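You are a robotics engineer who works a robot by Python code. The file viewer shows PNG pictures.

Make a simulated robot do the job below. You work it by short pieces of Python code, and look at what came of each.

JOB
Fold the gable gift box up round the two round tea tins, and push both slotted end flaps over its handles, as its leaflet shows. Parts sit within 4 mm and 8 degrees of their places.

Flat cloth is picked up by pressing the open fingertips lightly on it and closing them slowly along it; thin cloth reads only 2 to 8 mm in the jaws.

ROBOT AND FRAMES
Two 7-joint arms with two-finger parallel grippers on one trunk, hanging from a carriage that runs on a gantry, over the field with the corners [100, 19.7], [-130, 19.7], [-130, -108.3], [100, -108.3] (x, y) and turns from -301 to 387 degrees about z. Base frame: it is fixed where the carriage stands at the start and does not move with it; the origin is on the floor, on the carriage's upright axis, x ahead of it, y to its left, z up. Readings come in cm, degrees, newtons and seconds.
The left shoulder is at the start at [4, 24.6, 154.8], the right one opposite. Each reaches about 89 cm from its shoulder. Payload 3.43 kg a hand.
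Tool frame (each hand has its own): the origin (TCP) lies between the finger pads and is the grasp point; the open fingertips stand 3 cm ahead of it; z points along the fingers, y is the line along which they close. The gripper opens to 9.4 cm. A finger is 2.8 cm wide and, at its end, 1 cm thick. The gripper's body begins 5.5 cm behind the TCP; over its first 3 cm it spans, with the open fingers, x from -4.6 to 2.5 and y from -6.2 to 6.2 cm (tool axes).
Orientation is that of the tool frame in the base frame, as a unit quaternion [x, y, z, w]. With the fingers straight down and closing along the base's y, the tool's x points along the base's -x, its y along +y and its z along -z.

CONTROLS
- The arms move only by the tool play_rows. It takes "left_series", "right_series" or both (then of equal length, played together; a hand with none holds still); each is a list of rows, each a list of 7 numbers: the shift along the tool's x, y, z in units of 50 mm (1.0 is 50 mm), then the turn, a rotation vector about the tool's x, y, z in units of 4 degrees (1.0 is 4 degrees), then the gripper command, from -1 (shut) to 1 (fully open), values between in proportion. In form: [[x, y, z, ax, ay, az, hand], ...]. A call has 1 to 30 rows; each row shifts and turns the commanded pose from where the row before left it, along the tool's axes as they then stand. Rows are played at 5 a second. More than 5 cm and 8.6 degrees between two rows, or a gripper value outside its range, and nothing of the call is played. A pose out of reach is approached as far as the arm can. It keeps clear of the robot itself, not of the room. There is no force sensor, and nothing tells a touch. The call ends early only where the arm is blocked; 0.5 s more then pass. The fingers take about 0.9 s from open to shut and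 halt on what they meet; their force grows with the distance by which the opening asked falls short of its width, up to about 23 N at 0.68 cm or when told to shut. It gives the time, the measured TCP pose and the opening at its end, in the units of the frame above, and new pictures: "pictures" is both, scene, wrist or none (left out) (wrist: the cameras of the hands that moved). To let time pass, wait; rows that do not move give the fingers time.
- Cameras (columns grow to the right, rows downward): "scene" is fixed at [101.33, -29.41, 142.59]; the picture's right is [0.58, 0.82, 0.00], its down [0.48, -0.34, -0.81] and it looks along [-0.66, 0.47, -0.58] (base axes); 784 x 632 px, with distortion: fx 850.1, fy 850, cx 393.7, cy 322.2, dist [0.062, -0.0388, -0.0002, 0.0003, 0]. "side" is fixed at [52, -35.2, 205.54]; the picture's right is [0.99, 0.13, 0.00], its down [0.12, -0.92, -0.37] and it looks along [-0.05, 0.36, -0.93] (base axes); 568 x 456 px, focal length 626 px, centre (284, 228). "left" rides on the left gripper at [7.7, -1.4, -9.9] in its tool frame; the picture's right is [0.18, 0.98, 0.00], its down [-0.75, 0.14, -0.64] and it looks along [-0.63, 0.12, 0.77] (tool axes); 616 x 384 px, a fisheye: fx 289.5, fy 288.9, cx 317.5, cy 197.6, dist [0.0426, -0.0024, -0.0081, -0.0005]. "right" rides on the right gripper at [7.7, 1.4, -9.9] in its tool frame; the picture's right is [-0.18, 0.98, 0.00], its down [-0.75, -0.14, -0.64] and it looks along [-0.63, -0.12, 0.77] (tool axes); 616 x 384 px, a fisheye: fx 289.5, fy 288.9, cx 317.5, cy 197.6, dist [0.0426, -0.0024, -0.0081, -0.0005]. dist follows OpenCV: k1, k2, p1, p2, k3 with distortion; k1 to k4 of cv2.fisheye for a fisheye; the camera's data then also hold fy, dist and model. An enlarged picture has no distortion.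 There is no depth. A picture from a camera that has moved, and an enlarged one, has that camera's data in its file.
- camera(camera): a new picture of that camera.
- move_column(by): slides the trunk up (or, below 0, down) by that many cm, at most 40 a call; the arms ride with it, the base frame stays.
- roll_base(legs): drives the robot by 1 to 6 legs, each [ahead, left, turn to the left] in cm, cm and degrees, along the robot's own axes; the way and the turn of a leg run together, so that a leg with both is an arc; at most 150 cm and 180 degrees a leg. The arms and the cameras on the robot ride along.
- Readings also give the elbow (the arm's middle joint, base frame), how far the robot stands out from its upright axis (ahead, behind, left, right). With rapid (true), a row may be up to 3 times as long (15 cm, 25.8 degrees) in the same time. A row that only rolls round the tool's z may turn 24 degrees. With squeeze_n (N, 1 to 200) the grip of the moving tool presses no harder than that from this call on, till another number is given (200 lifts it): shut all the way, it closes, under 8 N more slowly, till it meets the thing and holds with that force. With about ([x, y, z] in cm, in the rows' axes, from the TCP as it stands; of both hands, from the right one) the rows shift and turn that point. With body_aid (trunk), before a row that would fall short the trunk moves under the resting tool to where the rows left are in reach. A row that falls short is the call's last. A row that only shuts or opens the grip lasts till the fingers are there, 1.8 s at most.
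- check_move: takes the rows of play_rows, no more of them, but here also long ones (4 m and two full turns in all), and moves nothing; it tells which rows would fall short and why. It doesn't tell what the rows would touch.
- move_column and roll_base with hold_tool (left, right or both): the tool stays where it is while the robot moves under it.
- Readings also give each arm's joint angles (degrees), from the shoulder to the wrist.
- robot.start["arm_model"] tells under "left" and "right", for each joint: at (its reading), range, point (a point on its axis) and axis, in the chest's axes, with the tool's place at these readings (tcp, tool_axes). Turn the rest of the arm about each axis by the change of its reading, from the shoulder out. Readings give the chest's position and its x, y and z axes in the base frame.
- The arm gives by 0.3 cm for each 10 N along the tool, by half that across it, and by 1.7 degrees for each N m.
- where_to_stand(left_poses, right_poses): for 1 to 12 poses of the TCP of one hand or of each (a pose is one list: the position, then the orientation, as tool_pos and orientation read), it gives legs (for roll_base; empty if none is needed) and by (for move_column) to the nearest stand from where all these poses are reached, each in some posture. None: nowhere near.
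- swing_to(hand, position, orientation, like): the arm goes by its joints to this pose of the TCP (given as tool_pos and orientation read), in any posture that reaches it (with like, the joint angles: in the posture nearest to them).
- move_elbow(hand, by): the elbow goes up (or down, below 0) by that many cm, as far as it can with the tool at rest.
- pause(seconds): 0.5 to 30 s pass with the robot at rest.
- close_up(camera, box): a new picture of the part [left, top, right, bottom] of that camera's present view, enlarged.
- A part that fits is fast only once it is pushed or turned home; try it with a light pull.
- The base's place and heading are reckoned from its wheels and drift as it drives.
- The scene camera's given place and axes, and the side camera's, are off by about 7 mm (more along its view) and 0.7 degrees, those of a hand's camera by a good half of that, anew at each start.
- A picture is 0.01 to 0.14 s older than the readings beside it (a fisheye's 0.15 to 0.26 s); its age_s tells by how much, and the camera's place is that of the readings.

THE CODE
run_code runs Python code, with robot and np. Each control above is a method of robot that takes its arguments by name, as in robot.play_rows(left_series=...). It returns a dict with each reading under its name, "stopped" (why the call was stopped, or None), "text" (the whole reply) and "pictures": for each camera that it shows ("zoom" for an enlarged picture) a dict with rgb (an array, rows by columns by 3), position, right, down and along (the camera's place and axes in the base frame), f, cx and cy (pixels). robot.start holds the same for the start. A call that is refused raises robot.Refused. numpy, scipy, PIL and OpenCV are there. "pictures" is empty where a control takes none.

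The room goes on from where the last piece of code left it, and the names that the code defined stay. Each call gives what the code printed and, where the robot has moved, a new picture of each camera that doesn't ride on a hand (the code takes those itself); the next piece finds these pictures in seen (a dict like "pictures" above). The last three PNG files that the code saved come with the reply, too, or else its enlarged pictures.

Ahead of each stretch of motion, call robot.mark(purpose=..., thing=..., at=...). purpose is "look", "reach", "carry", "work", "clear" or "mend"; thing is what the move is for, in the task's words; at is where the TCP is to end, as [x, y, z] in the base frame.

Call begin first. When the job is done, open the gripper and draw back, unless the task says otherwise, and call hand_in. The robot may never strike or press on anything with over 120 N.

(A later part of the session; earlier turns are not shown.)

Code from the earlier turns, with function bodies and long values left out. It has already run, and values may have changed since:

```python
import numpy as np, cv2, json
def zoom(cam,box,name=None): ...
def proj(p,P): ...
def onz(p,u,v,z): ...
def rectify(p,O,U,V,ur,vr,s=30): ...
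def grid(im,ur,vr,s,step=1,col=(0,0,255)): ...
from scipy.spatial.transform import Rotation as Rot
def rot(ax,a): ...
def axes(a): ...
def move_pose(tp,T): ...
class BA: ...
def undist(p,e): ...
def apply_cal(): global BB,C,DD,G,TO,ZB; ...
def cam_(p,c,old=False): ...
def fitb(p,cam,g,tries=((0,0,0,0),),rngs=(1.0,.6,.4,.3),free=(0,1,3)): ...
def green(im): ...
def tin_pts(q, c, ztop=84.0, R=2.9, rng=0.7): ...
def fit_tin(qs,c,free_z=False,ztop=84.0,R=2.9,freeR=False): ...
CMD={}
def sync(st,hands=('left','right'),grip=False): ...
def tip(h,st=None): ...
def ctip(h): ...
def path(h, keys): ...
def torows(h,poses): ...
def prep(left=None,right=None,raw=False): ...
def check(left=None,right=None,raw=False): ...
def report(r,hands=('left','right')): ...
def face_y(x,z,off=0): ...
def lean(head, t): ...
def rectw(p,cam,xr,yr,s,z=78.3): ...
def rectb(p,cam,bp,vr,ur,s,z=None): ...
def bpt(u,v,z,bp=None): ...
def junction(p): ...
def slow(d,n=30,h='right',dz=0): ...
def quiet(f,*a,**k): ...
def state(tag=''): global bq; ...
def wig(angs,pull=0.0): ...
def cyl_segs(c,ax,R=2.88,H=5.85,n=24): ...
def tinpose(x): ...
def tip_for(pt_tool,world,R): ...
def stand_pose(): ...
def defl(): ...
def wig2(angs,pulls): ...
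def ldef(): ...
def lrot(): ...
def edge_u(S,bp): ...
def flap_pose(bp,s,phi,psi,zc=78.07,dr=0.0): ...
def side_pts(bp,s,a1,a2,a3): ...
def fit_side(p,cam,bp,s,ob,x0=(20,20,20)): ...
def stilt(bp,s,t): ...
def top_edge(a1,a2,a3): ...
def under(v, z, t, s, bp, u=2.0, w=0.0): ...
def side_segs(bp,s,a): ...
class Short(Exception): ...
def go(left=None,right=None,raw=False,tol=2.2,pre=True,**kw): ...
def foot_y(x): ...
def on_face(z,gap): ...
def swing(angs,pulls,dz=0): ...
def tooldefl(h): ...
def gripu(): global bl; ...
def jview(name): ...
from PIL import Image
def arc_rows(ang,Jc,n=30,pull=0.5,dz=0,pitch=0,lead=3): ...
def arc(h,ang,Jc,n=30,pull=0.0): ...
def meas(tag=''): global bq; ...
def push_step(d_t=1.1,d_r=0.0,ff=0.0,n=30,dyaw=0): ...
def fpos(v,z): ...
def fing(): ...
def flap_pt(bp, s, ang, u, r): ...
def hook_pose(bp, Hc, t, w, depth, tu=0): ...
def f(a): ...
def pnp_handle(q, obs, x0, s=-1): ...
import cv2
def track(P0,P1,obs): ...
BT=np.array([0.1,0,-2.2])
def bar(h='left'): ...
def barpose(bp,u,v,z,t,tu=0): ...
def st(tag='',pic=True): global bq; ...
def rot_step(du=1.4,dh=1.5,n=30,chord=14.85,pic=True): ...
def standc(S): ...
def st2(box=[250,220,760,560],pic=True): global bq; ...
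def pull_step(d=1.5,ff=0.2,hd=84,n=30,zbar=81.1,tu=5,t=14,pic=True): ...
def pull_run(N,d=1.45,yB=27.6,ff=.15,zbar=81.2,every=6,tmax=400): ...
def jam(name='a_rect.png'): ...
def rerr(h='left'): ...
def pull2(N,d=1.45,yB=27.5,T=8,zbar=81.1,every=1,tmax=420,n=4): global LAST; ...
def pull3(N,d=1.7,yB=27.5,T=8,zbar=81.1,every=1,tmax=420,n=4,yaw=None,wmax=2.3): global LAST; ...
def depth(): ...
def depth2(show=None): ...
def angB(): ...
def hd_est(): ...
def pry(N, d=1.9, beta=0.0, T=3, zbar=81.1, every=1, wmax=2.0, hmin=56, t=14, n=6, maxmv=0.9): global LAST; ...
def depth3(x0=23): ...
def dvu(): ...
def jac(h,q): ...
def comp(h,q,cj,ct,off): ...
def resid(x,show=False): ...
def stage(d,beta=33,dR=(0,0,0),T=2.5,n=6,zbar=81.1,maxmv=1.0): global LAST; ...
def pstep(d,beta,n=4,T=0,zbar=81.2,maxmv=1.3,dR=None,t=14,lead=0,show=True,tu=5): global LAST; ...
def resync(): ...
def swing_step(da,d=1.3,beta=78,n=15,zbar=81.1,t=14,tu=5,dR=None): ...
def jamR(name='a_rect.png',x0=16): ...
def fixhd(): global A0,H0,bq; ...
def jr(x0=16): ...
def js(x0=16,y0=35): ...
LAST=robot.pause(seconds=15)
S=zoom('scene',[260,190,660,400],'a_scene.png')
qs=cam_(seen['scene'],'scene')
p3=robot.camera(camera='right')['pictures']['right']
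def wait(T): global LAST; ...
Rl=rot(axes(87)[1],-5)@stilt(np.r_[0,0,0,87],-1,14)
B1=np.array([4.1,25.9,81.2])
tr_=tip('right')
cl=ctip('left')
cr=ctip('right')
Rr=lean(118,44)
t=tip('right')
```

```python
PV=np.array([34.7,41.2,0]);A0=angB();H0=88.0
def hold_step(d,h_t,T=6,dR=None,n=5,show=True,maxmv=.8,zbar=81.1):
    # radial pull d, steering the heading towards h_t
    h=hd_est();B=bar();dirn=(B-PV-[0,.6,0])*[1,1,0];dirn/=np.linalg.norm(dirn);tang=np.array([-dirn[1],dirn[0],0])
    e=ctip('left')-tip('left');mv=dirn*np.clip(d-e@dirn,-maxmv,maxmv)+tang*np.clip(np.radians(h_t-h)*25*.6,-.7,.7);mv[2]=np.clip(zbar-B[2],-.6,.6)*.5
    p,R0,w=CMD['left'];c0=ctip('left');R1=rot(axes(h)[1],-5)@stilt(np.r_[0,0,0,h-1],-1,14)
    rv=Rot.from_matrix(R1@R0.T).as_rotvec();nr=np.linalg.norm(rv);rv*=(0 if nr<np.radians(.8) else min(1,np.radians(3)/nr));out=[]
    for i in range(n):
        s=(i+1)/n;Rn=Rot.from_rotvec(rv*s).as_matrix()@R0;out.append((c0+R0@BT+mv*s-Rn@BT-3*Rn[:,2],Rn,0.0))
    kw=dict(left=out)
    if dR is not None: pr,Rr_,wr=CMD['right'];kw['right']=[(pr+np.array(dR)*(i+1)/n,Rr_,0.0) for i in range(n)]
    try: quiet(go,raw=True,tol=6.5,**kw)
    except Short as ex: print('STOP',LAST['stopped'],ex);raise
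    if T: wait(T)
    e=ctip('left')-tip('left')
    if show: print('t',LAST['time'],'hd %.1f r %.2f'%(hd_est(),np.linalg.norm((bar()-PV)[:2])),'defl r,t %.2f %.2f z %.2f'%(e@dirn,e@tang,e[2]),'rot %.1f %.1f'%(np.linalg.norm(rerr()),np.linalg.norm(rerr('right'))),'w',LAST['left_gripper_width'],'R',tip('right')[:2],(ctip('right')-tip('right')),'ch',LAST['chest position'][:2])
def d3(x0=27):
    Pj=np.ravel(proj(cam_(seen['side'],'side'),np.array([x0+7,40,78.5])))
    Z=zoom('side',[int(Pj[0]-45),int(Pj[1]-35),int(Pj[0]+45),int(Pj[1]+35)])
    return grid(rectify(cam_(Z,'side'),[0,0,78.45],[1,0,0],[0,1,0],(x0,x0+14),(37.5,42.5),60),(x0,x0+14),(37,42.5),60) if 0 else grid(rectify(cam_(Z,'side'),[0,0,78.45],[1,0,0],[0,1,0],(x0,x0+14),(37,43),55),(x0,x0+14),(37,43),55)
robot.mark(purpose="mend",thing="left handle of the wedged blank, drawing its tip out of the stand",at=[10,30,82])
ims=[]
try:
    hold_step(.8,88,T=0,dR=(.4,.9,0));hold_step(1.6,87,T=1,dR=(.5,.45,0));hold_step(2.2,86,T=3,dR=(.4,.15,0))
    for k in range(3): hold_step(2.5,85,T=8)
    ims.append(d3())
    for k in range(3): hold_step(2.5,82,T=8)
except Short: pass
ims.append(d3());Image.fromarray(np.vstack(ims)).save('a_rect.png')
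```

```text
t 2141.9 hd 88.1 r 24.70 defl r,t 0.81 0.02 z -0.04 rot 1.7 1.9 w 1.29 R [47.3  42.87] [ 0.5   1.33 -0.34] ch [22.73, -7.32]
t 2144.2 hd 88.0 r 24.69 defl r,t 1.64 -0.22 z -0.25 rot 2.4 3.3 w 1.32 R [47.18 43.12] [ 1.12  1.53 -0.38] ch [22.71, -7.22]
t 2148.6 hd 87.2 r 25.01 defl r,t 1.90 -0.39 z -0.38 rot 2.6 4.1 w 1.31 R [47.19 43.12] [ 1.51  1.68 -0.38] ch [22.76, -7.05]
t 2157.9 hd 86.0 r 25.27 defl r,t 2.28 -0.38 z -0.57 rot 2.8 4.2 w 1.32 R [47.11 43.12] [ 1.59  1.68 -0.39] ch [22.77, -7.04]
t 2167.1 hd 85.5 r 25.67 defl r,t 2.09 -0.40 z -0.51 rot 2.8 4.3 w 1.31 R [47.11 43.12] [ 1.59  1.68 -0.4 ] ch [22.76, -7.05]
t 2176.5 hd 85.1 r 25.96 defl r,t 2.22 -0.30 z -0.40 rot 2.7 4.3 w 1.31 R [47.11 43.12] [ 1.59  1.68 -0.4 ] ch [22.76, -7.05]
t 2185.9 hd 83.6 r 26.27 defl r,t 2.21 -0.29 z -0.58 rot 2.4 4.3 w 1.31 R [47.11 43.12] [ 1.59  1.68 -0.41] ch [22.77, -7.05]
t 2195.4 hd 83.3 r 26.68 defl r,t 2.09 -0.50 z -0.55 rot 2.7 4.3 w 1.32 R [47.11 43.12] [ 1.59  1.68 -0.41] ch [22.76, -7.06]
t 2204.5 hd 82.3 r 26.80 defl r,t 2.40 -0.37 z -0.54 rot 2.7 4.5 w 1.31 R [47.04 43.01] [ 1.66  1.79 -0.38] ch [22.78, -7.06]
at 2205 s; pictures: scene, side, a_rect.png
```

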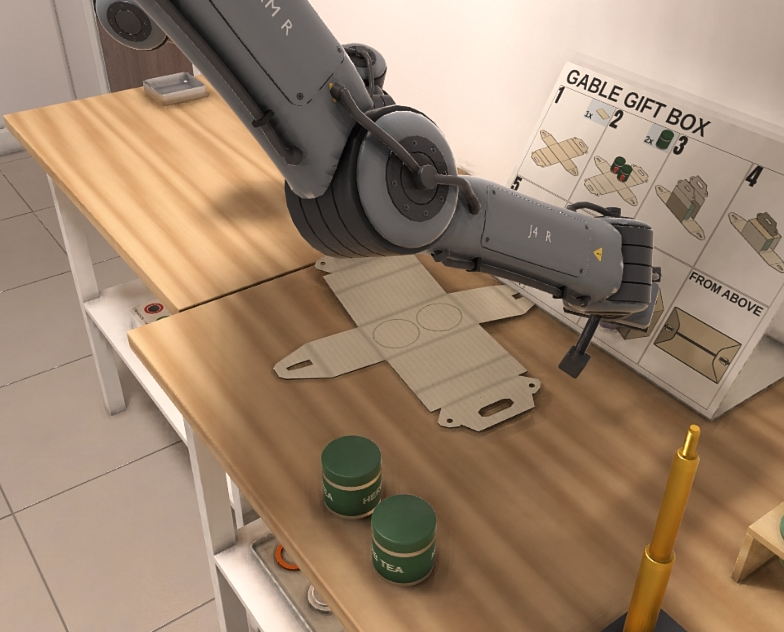

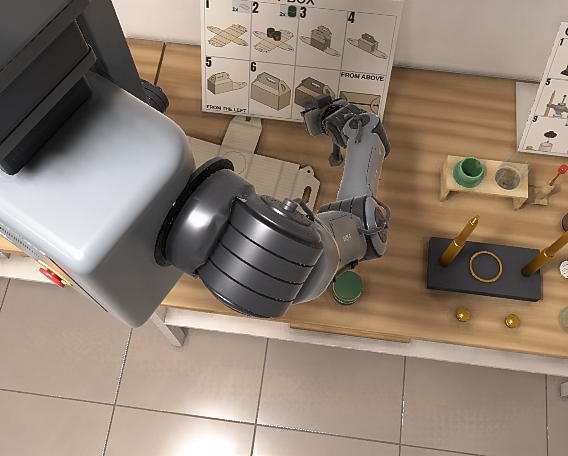

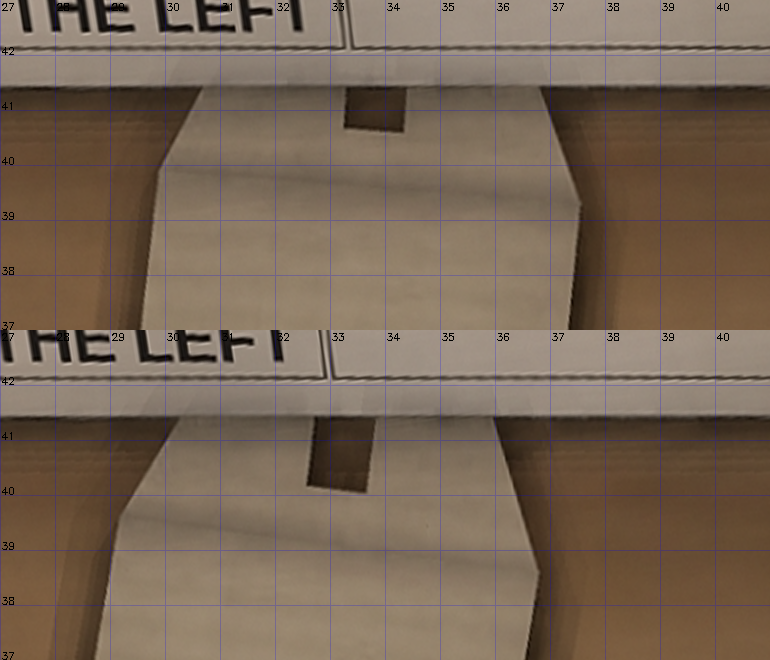

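```python
p=robot.camera(camera='scene'); Image.fromarray(p['pictures']['scene']['rgb']).save('a.png')
p=robot.camera(camera='side'); Image.fromarray(p['pictures']['side']['rgb']).save('b.png')
d3(27)
```

```text
at 2207 s; pictures: a.png, b.png
```

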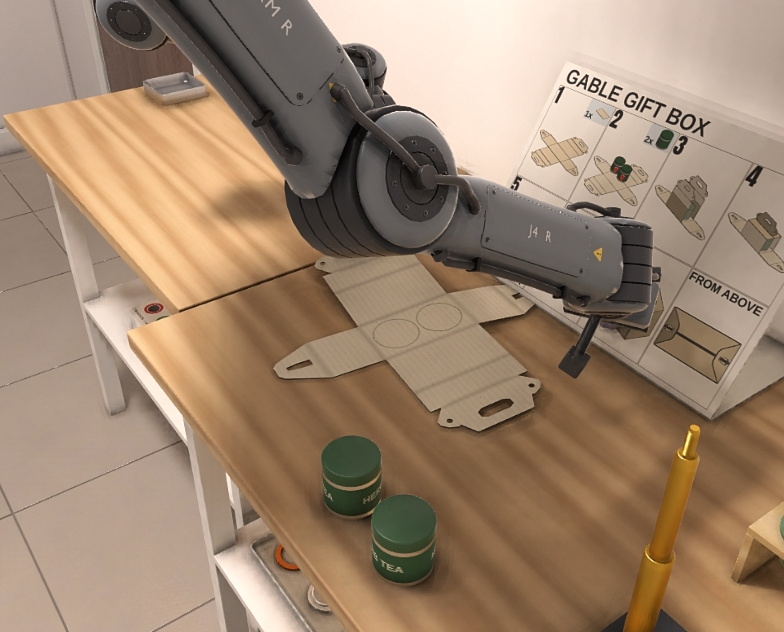

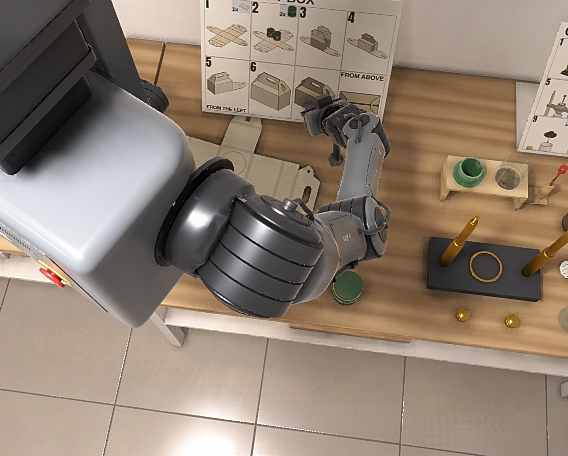

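```python
im=d3(27); print(type(im))
try: im.save('a.png')
except Exception as e: Image.fromarray(np.array(im)).save('a.png')
print(hd_est(),dvu(),LAST['time'], tip('left'), tip('right'))
```

```text
<class 'numpy.ndarray'>
82.2995330583671 [ 2.06  1.28 -0.54] 2204.5 [11.22 27.51 78.96] [47.04 43.01 81.98]
at 2209 s; pictures: a.png
```

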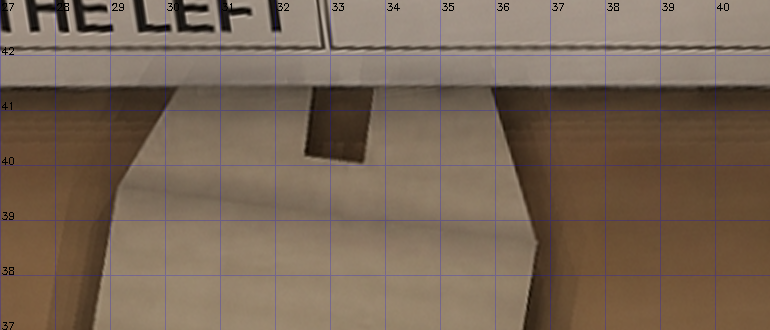

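```python
robot.mark(purpose='mend',thing='gift box blank',at=[10,27,81])
ims=[]
for k in range(3):
    hold_step(2.8,76,T=8)
    ims.append(d3(27))
Image.fromarray(np.vstack(ims)).save('a.png')
```

```text
t 2218.6 hd 80.7 r 27.19 defl r,t 2.44 -0.26 z -0.36 rot 2.7 4.3 w 1.32 R [47.06 43.03] [ 1.64  1.77 -0.39] ch [22.78, -7.06]
t 2228.0 hd 79.5 r 27.61 defl r,t 2.41 -0.32 z -0.52 rot 3.0 4.2 w 1.3 R [47.12 43.  ] [ 1.58  1.8  -0.39] ch [22.76, -7.23]
t 2237.4 hd 78.2 r 28.10 defl r,t 2.33 -0.32 z -0.49 rot 3.1 4.5 w 1.31 R [46.98 43.08] [ 1.72  1.72 -0.4 ] ch [22.76, -7.23]
at 2237 s; pictures: scene, side, a.png
```

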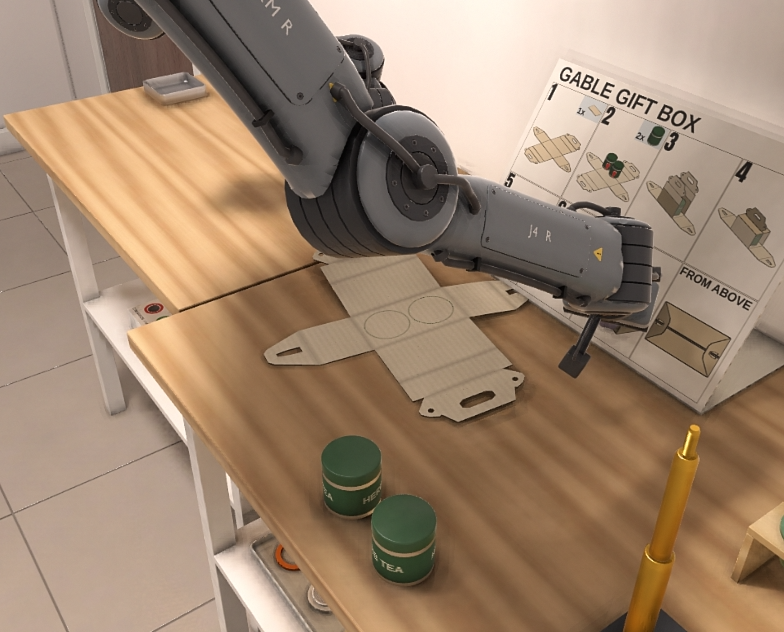

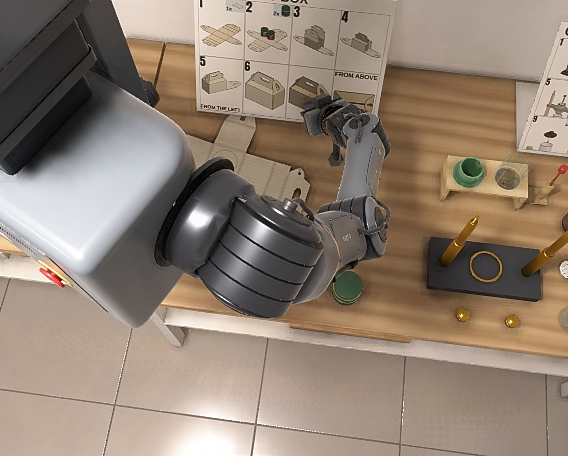

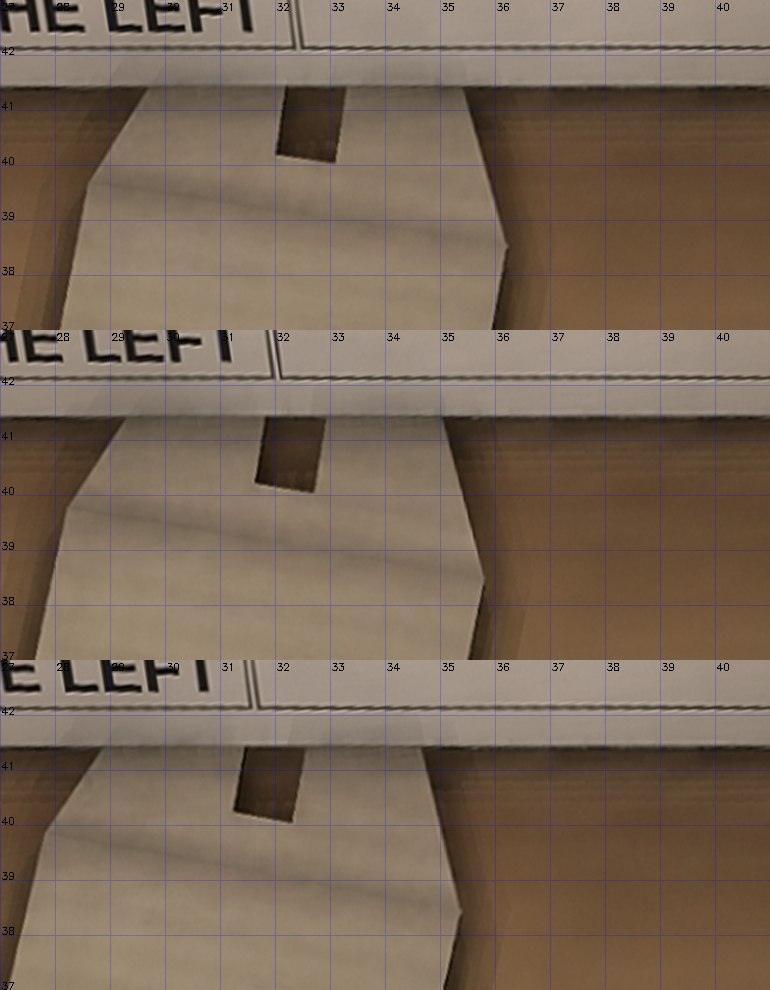

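```python
Z1=zoom('scene',[660,345,780,440],'a.png')
Z2=zoom('scene',[460,255,580,350],'b.png')
p=robot.camera(camera='right'); Image.fromarray(p['pictures']['right']['rgb']).save('c.png')
```

```text
at 2241 s; pictures: a.png, b.png, c.png
```

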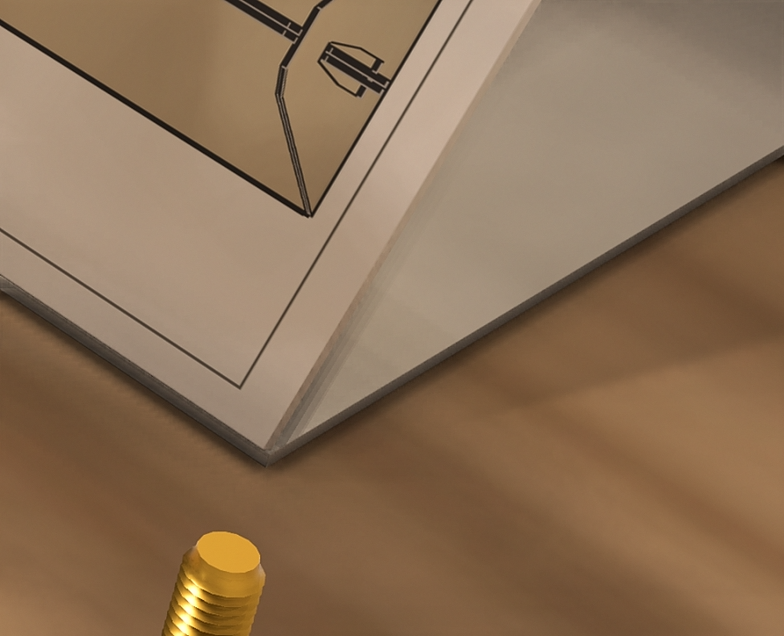

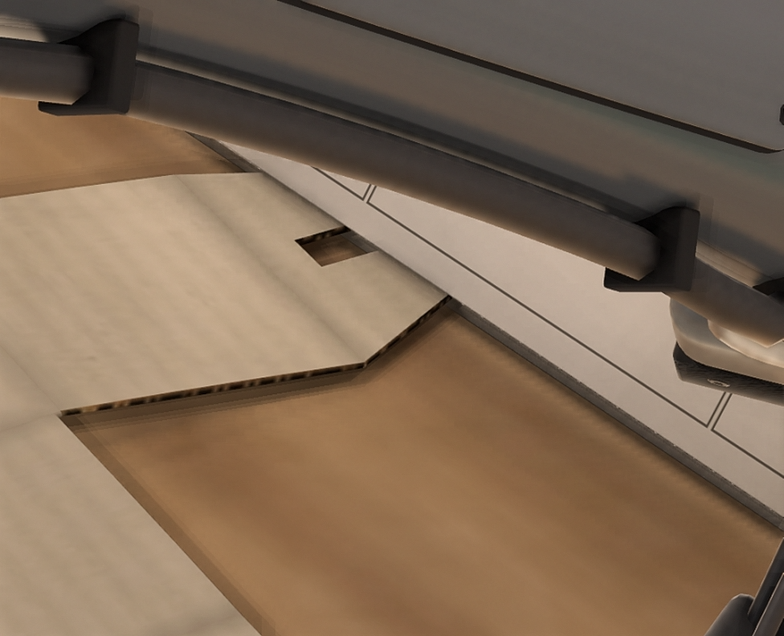

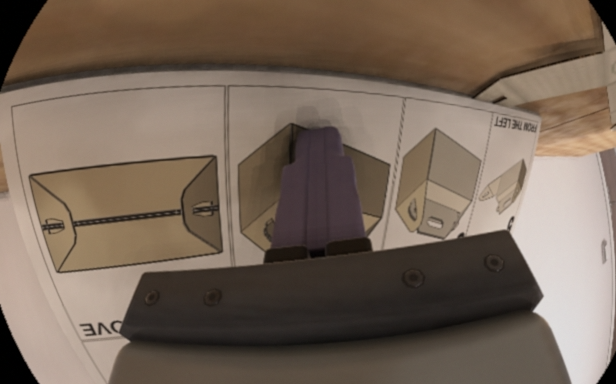

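```python
def slotm(x0=25,h=None,ret=False):
    Pj=np.ravel(proj(cam_(seen['side'],'side'),np.array([x0+7,40,78.5])))
    Z=zoom('side',[int(Pj[0]-45),int(Pj[1]-35),int(Pj[0]+45),int(Pj[1]+35)])
    s=55;im=rectify(cam_(Z,'side'),[0,0,78.45],[1,0,0],[0,1,0],(x0,x0+14),(36.5,43),s)
    g=im[...,2].astype(float);H_,W_=g.shape
    # slit line from the columns far right
    col=cv2.GaussianBlur(g,(0,0),1)[:,-60:-5].mean(1);j=np.argmin(np.diff(col)[60:130])+60+.5;ys=43-j/s
    m=(g<0.5*(np.percentile(g[int(j)+10:],85)+np.percentile(g[int(j)+10:],3))*0.92).astype(np.uint8);m[:int(j)+5]=0
    n,lab,st,ce=cv2.connectedComponentsWithStats(m)
    c=[i for i in range(1,n) if 600<st[i,4]<14000 and st[i,0]>3 and st[i,0]+st[i,2]<W_-3 and st[i,1]<j+9]
    out=None
    if c:
        i=max(c,key=lambda i:st[i,4]);yy,xx=np.nonzero(lab==i);P=np.c_[x0+xx/s,43-yy/s]
        h=hd_est() if h is None else h;U_,V_=axes(h);u=P@U_[:2];v=P@V_[:2]
        k=u<u.min()+.8;vm=(np.percentile(v[k],3)+np.percentile(v[k],97))/2;k=abs(v-vm)<.3
        us=np.sort(u[k]);nn=len(us[us<us[0]+.6]);u0=us[0]+.6-nn/(.6*s*s)
        C_=u0*U_[:2]+vm*V_[:2];out=(C_,ys)
        print('slot base %.2f %.2f slit %.2f s=%.2f  barbs L,R behind slit %.2f %.2f'%(*C_,ys,ys-C_[1],(C_+1.6*U_[:2]-.54*V_[:2])[1]-ys,(C_+1.6*U_[:2]+.54*V_[:2])[1]-ys))
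    else: print('no slot')
    im=grid(im,(x0,x0+14),(36.5,43),s)
    return (im,out) if ret else im
im0=slotm(25)
robot.mark(purpose='mend',thing='gift box blank',at=[5,33,81])
ims=[im0]
PV=np.array([33.0,41.2,PV[2]]) if len(PV)==3 else PV
print(PV,H0,A0,hd_est())
Image.fromarray(np.vstack(ims)).save('a.png')
```

```text
slot base 31.69 40.15 slit 41.45 s=1.30  barbs L,R behind slit 0.38 0.16
[33.  41.2  0. ] 88.0 216.52164461728256 79.83433233752726
at 2243 s; pictures: a.png
```

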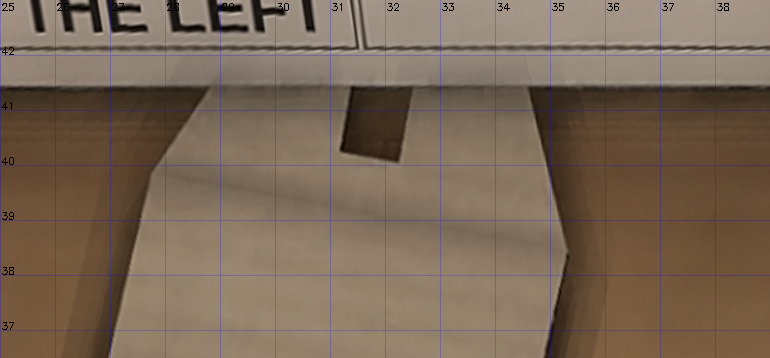

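```python
H0=79.1;A0=angB()
ims=[]
for k in range(3):
    for j in range(3): hold_step(2.9,62,T=1,show=(j==2))
    im,o=slotm(23,ret=True);ims.append(im)
    if o is not None:
        h_=hd_est();PV=np.r_[o[0][0]+1.0,41.2,0];H0=h_;A0=angB()
Image.fromarray(np.vstack(ims)).save('a.png')
```

```text
t 2252.0 hd 75.4 r 27.61 defl r,t 2.62 -0.57 z -0.45 rot 2.9 4.0 w 1.31 R [47.33 43.05] [ 1.37  1.75 -0.41] ch [22.8, -7.17]
slot base 30.29 40.18 slit 41.45 s=1.26  barbs L,R behind slit 0.42 0.15
t 2259.4 hd 71.3 r 27.03 defl r,t 2.54 -0.65 z -0.26 rot 3.0 4.2 w 1.37 R [47.28 43.18] [ 1.42  1.62 -0.42] ch [22.79, -7.21]
slot base 29.32 40.23 slit 41.45 s=1.21  barbs L,R behind slit 0.48 0.13
t 2266.9 hd 67.6 r 27.24 defl r,t 2.49 -0.85 z -0.04 rot 2.9 3.7 w 1.35 R [47.49 43.03] [ 1.21  1.77 -0.36] ch [22.89, -7.32]
slot base 28.02 40.28 slit 41.45 s=1.16  barbs L,R behind slit 0.52 0.11
at 2267 s; pictures: scene, side, a.png
```

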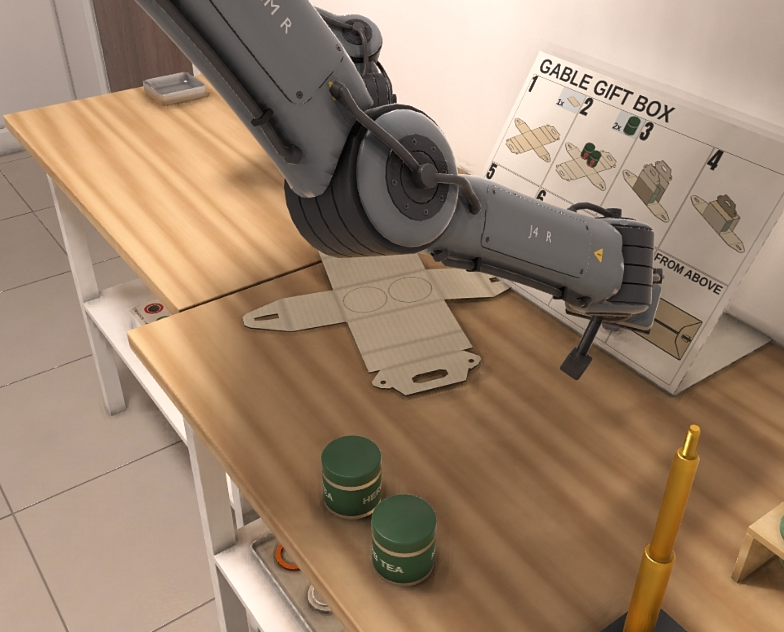

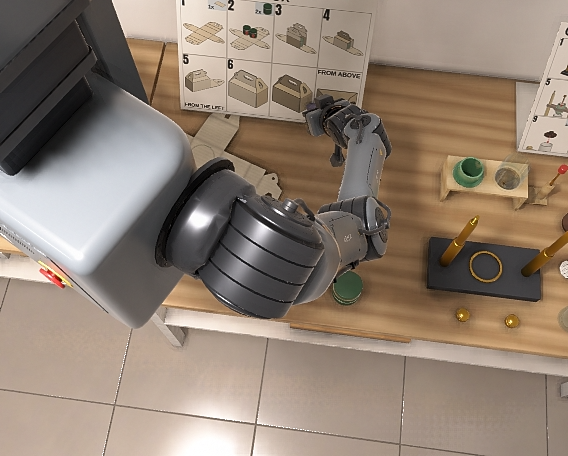

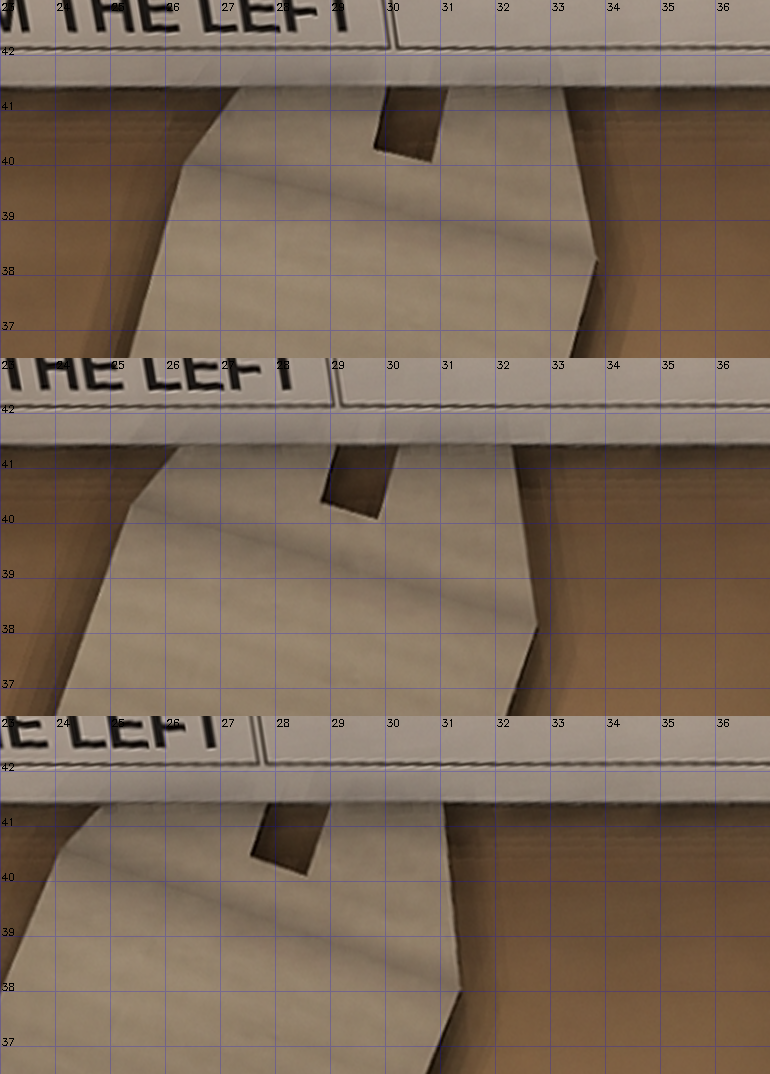

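```python
def recal(o):
    global PV,H0,A0
    if o is not None:
        h_=hd_est();PV=np.r_[o[0][0]+1.1,41.4,0];H0=h_;A0=angB()
H0=68.3;A0=angB()
robot.mark(purpose='mend',thing='gift box blank',at=[2,39,81])
ims=[]
for k in range(3):
    for j in range(2): pstep(2.7,10,n=4,T=0.6,maxmv=1.2)
    im,o=slotm(21,ret=True);ims.append(im);recal(o)
Image.fromarray(np.vstack(ims)).save('a.png')
```

```text
t 2268.5 hd 67.5 r 26.04 defl [2.4  0.75 0.04] rot 2.8 3.6 w 1.34 R [47.47 43.02] [1.23 1.78]
t 2270.1 hd 66.4 r 25.98 defl [2.35 0.94 0.04] rot 2.9 3.7 w 1.34 R [47.47 43.02] [1.23 1.78]
slot base 28.03 40.31 slit 41.45 s=1.13  barbs L,R behind slit 0.55 0.12
t 2272.1 hd 65.5 r 26.25 defl [2.31 0.71 0.07] rot 2.6 3.7 w 1.32 R [47.46 43.02] [1.24 1.78]
t 2273.8 hd 65.0 r 26.18 defl [2.55 0.7  0.09] rot 2.8 3.7 w 1.32 R [47.46 43.02] [1.24 1.78]
slot base 28.04 40.35 slit 41.45 s=1.10  barbs L,R behind slit 0.58 0.12
t 2275.5 hd 64.3 r 26.13 defl [2.47 0.79 0.08] rot 2.7 3.7 w 1.31 R [47.45 43.02] [1.25 1.78]
t 2277.2 hd 63.7 r 26.22 defl [2.39 0.66 0.08] rot 2.7 3.7 w 1.32 R [47.45 43.02] [1.25 1.78]
slot base 28.05 40.37 slit 41.45 s=1.07  barbs L,R behind slit 0.60 0.12
at 2277 s; pictures: scene, side, a.png
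```

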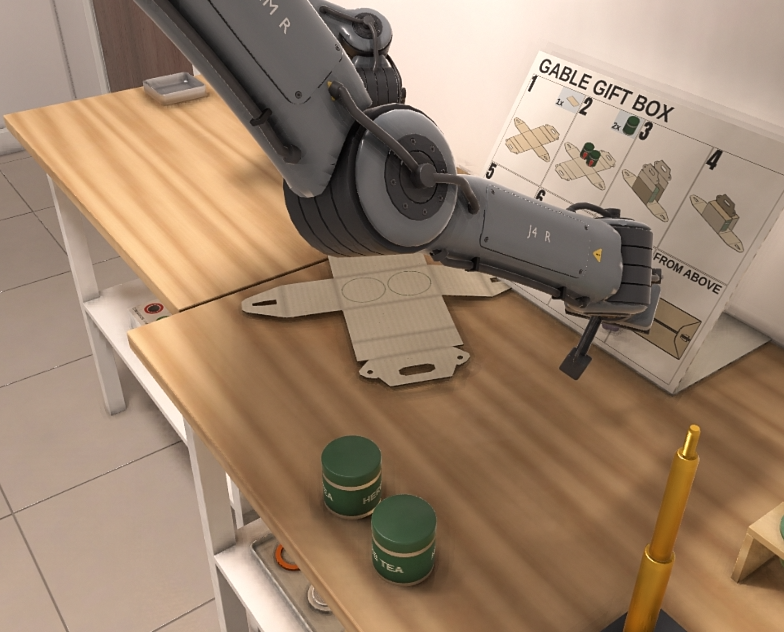

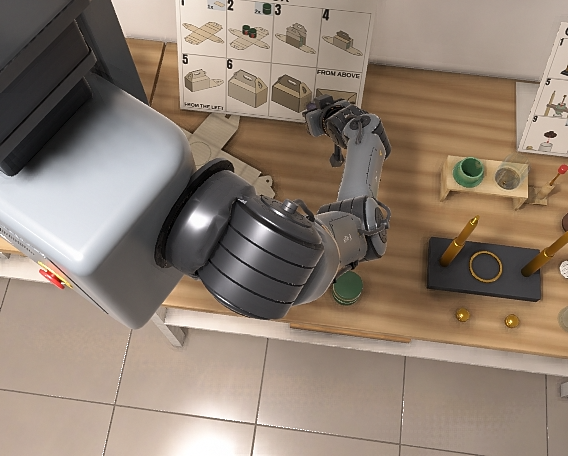

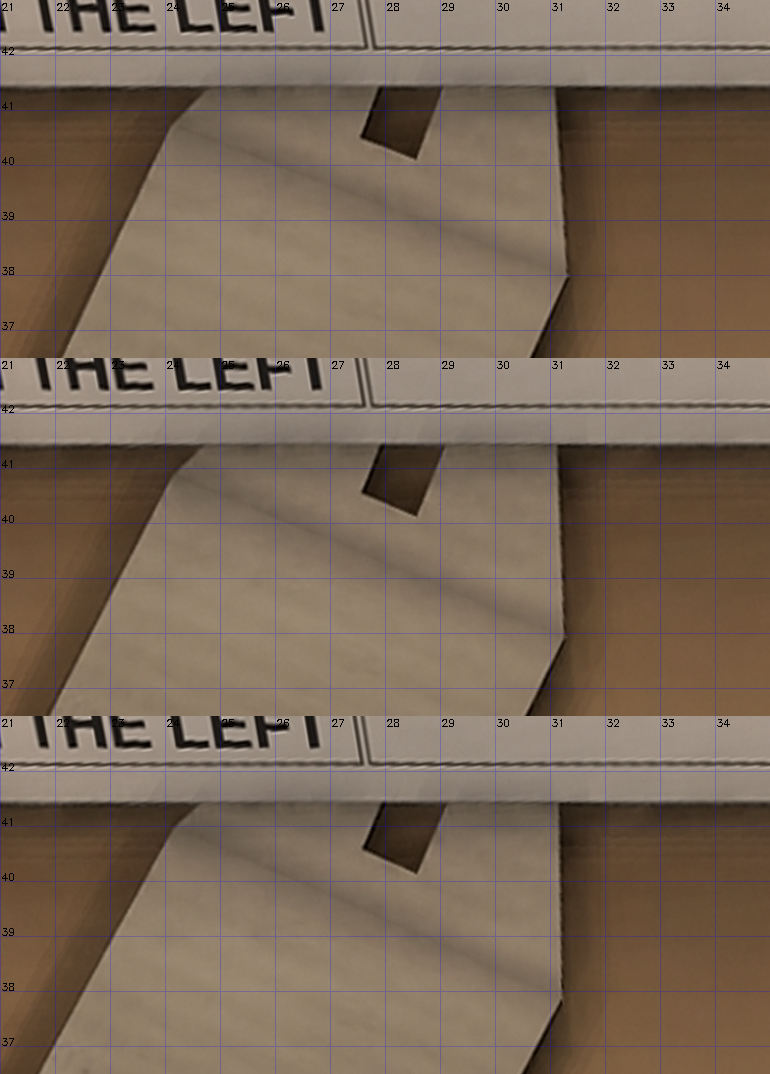

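```python
ims=[]
for k in range(3):
    for j in range(3): pstep(3.0,4,n=4,T=1.2,maxmv=1.0,show=(j==2))
    im,o=slotm(21,ret=True);ims.append(im);recal(o)
Image.fromarray(np.vstack(ims)).save('a.png')
```

```text
t 2286.1 hd 59.8 r 25.99 defl [2.62 0.78 0.07] rot 2.5 3.6 w 1.33 R [47.46 42.97] [1.24 1.83]
slot base 28.04 40.37 slit 41.45 s=1.08  barbs L,R behind slit 0.58 0.03
t 2293.3 hd 55.3 r 26.19 defl [2.63 0.77 0.33] rot 2.6 3.6 w 1.25 R [47.46 42.98] [1.24 1.82]
slot base 27.90 40.17 slit 41.45 s=1.28  barbs L,R behind slit 0.35 -0.27
t 2300.3 hd 51.4 r 26.11 defl [2.64 0.67 0.49] rot 2.6 3.6 w 1.26 R [47.46 42.97] [1.24 1.83]
slot base 27.76 40.01 slit 41.45 s=1.43  barbs L,R behind slit 0.15 -0.52
at 2300 s; pictures: scene, side, a.png
```

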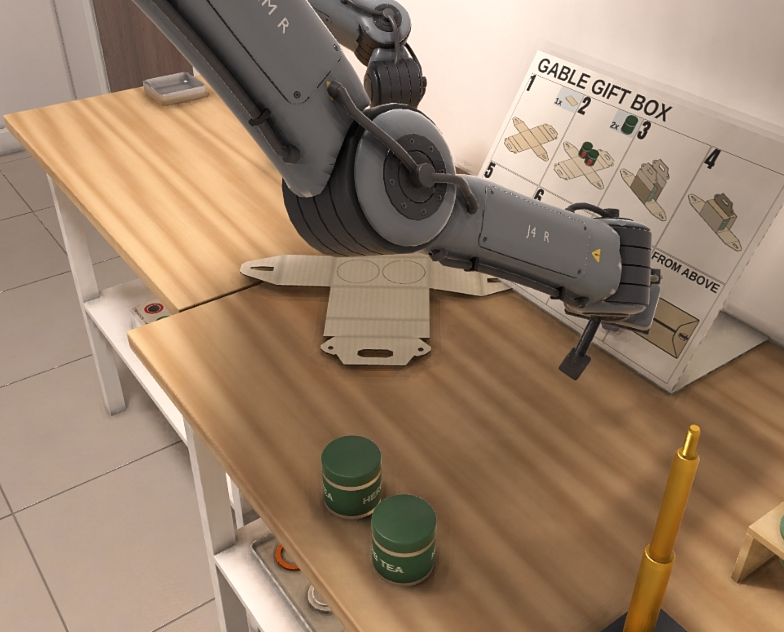

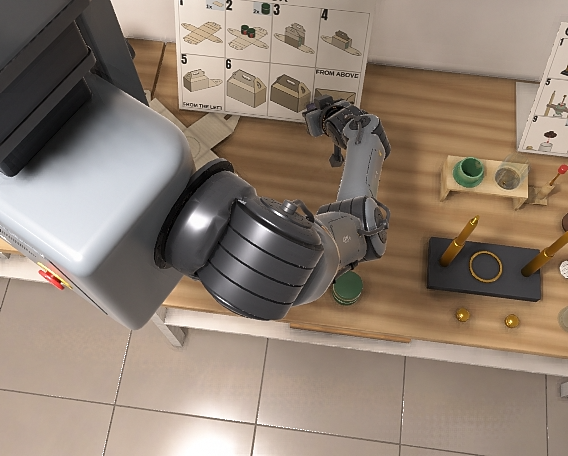

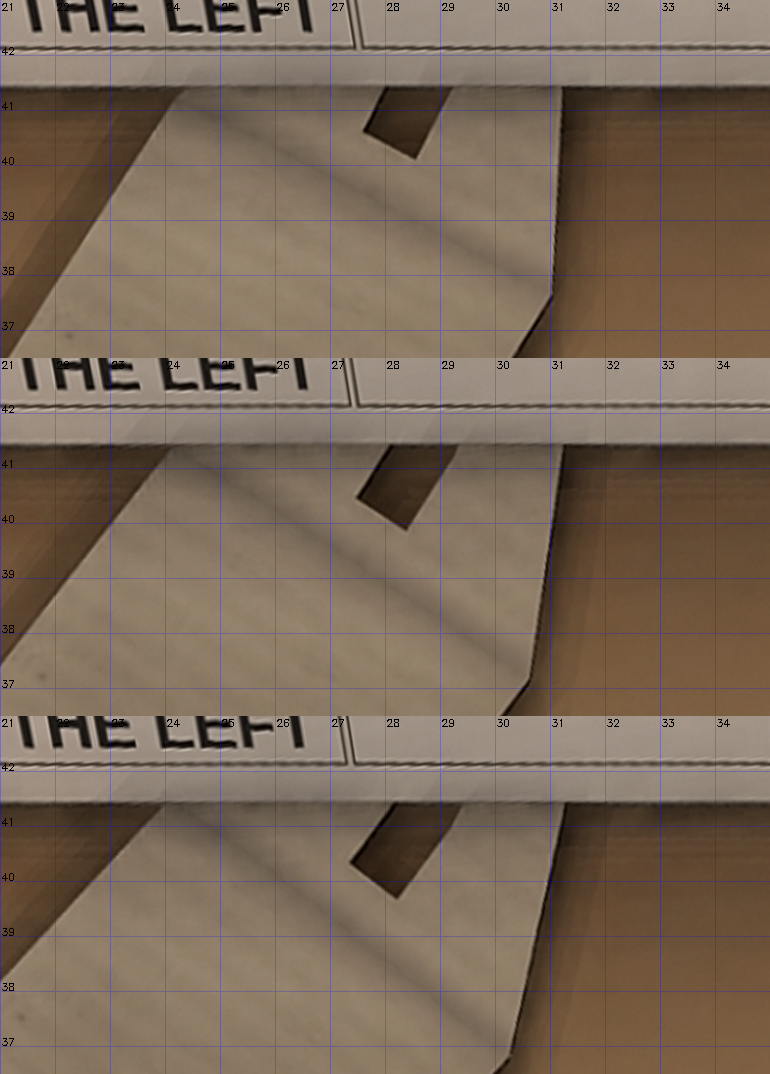

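```python
ims=[]
robot.mark(purpose='mend',thing='gift box blank',at=[3,46,81])
for k in range(3):
    for j in range(3): pstep(3.0,4,n=4,T=1.0,maxmv=1.0,show=(j==2))
    im,o=slotm(21,ret=True);ims.append(im);recal(o)
Image.fromarray(np.vstack(ims)).save('a.png')
print(tip('left'),LAST['left_joints'] if 'left_joints' in LAST else [k for k in LAST.keys()])
```

```text
t 2306.7 hd 49.3 r 26.01 defl [2.73 0.57 0.57] rot 2.1 3.5 w 1.29 R [47.51 42.96] [1.19 1.84]
slot base 27.67 39.92 slit 41.45 s=1.52  barbs L,R behind slit 0.04 -0.66
t 2312.6 hd 47.5 r 25.88 defl [2.9  0.41 0.55] rot 2.1 3.3 w 1.29 R [47.52 42.96] [1.18 1.84]
slot base 27.54 39.82 slit 41.45 s=1.63  barbs L,R behind slit -0.09 -0.82
t 2319.0 hd 45.8 r 25.97 defl [2.77 0.33 0.69] rot 2.1 3.3 w 1.28 R [47.59 43.08] [1.11 1.72]
slot base 27.40 39.72 slit 41.45 s=1.73  barbs L,R behind slit -0.20 -0.96
[ 2.3  42.51 78.94] ['stopped', 'text', 'time', 'left_tool_pos', 'left_orientation', 'left_gripper_width', 'left_joint angles', 'left_elbow', 'right_tool_pos', 'right_orientation', 'right_gripper_width', 'right_joint angles', 'right_elbow', 'trunk travel left (down, up)', 'robot x, y, heading', 'stands out', 'chest position', 'chest axes', 'pictures']
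at 2319 s; pictures: scene, side, a.png
```

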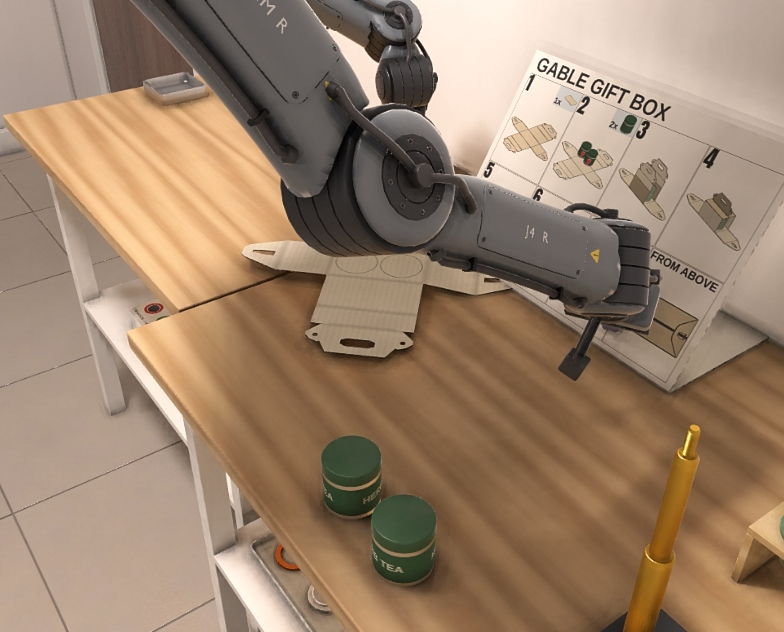

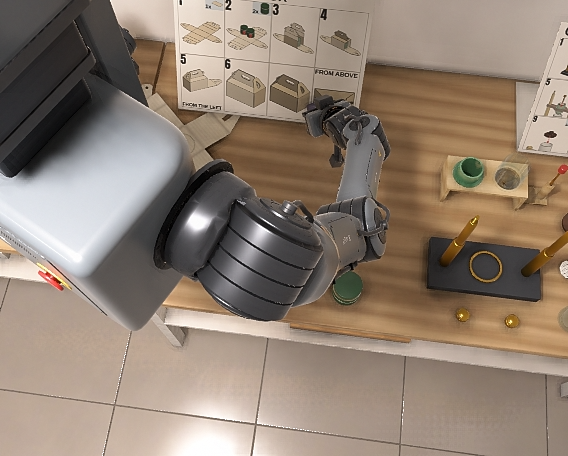

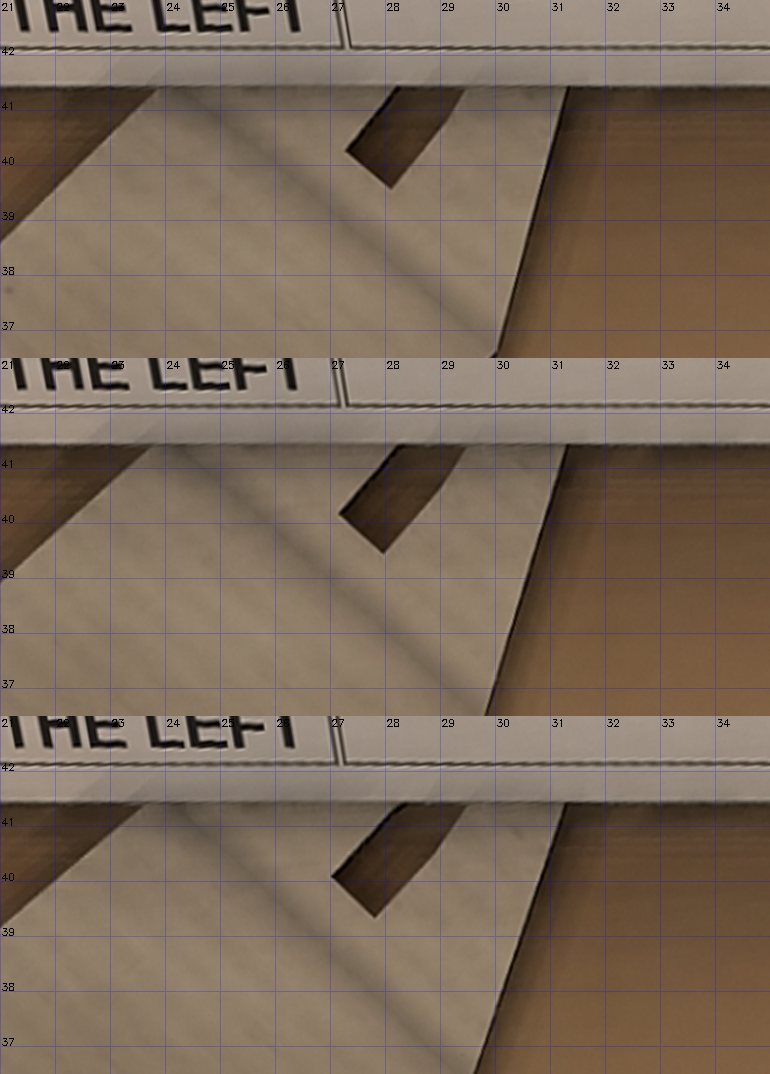

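```python
ims=[]
for k in range(3):
    for j in range(3): pstep(3.05,-2,n=4,T=1.2,maxmv=1.0,show=(j==2),zbar=80.9)
    im,o=slotm(21,ret=True);ims.append(im);recal(o)
Image.fromarray(np.vstack(ims)).save('a.png')
print(tip('left'),LAST['left_joint angles'])
p=robot.camera(camera='left'); Image.fromarray(p['pictures']['left']['rgb']).save('b.png')
```

```text
t 2325.7 hd 45.0 r 25.93 defl [ 3.06 -0.12  0.73] rot 2.1 3.1 w 1.3 R [47.62 43.07] [1.08 1.73]
slot base 27.31 39.69 slit 41.46 s=1.77  barbs L,R behind slit -0.26 -1.02
t 2332.2 hd 45.2 r 25.94 defl [ 3.08 -0.2   0.6 ] rot 2.1 3.1 w 1.3 R [47.64 43.06] [1.06 1.74]
slot base 27.28 39.70 slit 41.45 s=1.74  barbs L,R behind slit -0.23 -0.99
t 2338.7 hd 45.5 r 25.95 defl [ 3.1  -0.3   0.68] rot 2.1 3.1 w 1.3 R [47.65 43.06] [1.05 1.74]
slot base 27.22 39.69 slit 41.45 s=1.76  barbs L,R behind slit -0.24 -0.99
[ 2.07 42.69 78.84] [6.3, 40.8, -28.2, 77.5, -56.8, -56.5, 60.4]
at 2339 s; pictures: scene, side, a.png, b.png
```

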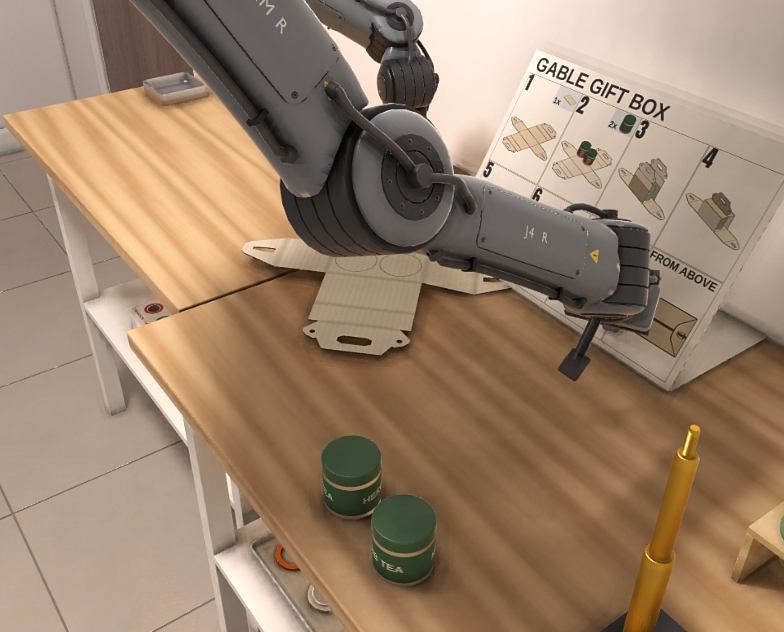

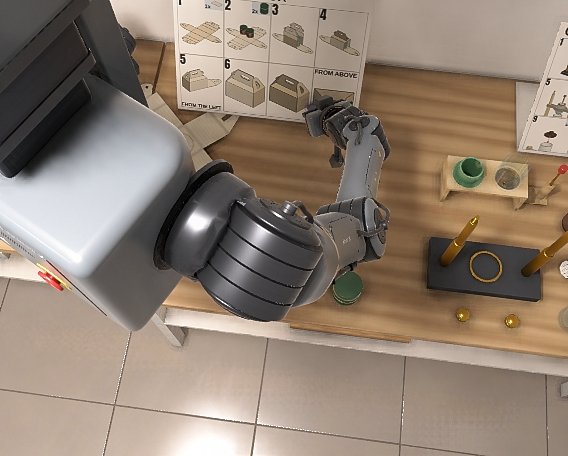

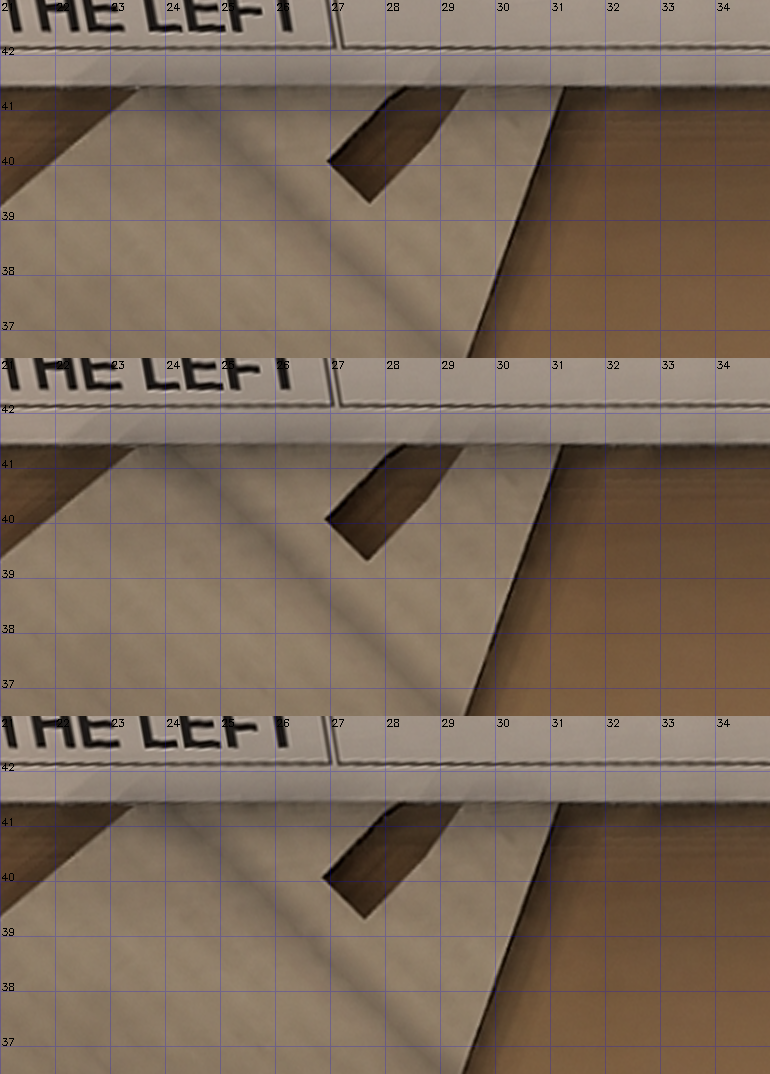

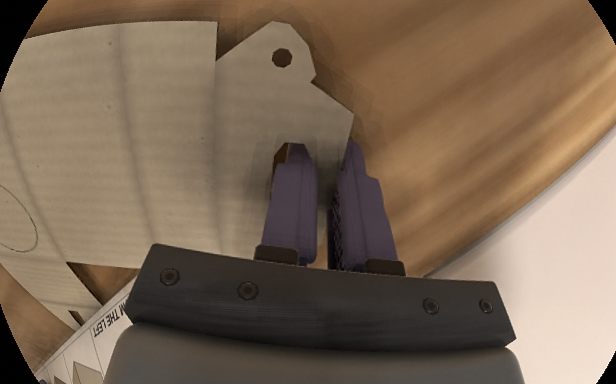

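```python
ims=[]
for k,be in enumerate((-14,-22,-22)):
    for j in range(3): pstep(3.0,be,n=4,T=1.2,maxmv=.7,show=(j==2),zbar=80.8)
    im,o=slotm(21,ret=True);ims.append(im);recal(o)
Image.fromarray(np.vstack(ims)).save('a.png')
print(tip('left'),LAST['left_joint angles'])
```

```text
t 2345.3 hd 44.3 r 25.81 defl [ 2.84 -0.56  0.82] rot 2.0 2.7 w 1.29 R [47.69 42.94] [1.01 1.86]
slot base 27.16 39.61 slit 41.45 s=1.84  barbs L,R behind slit -0.34 -1.11
t 2352.7 hd 40.2 r 25.69 defl [ 2.47 -0.72  0.94] rot 2.3 2.6 w 1.23 R [47.79 42.94] [0.91 1.86]
slot base 27.03 39.48 slit 41.45 s=1.96  barbs L,R behind slit -0.52 -1.34
t 2360.0 hd 36.1 r 25.24 defl [ 2.39 -0.36  0.92] rot 2.5 2.5 w 1.32 R [47.84 42.93] [0.86 1.87]
slot base 26.90 39.33 slit 41.45 s=2.11  barbs L,R behind slit -0.73 -1.61
[ 3.04 46.85 78.74] [13.4, 40.0, -32.7, 70.9, -54.6, -54.6, 48.9]
at 2360 s; pictures: scene, side, a.png
```

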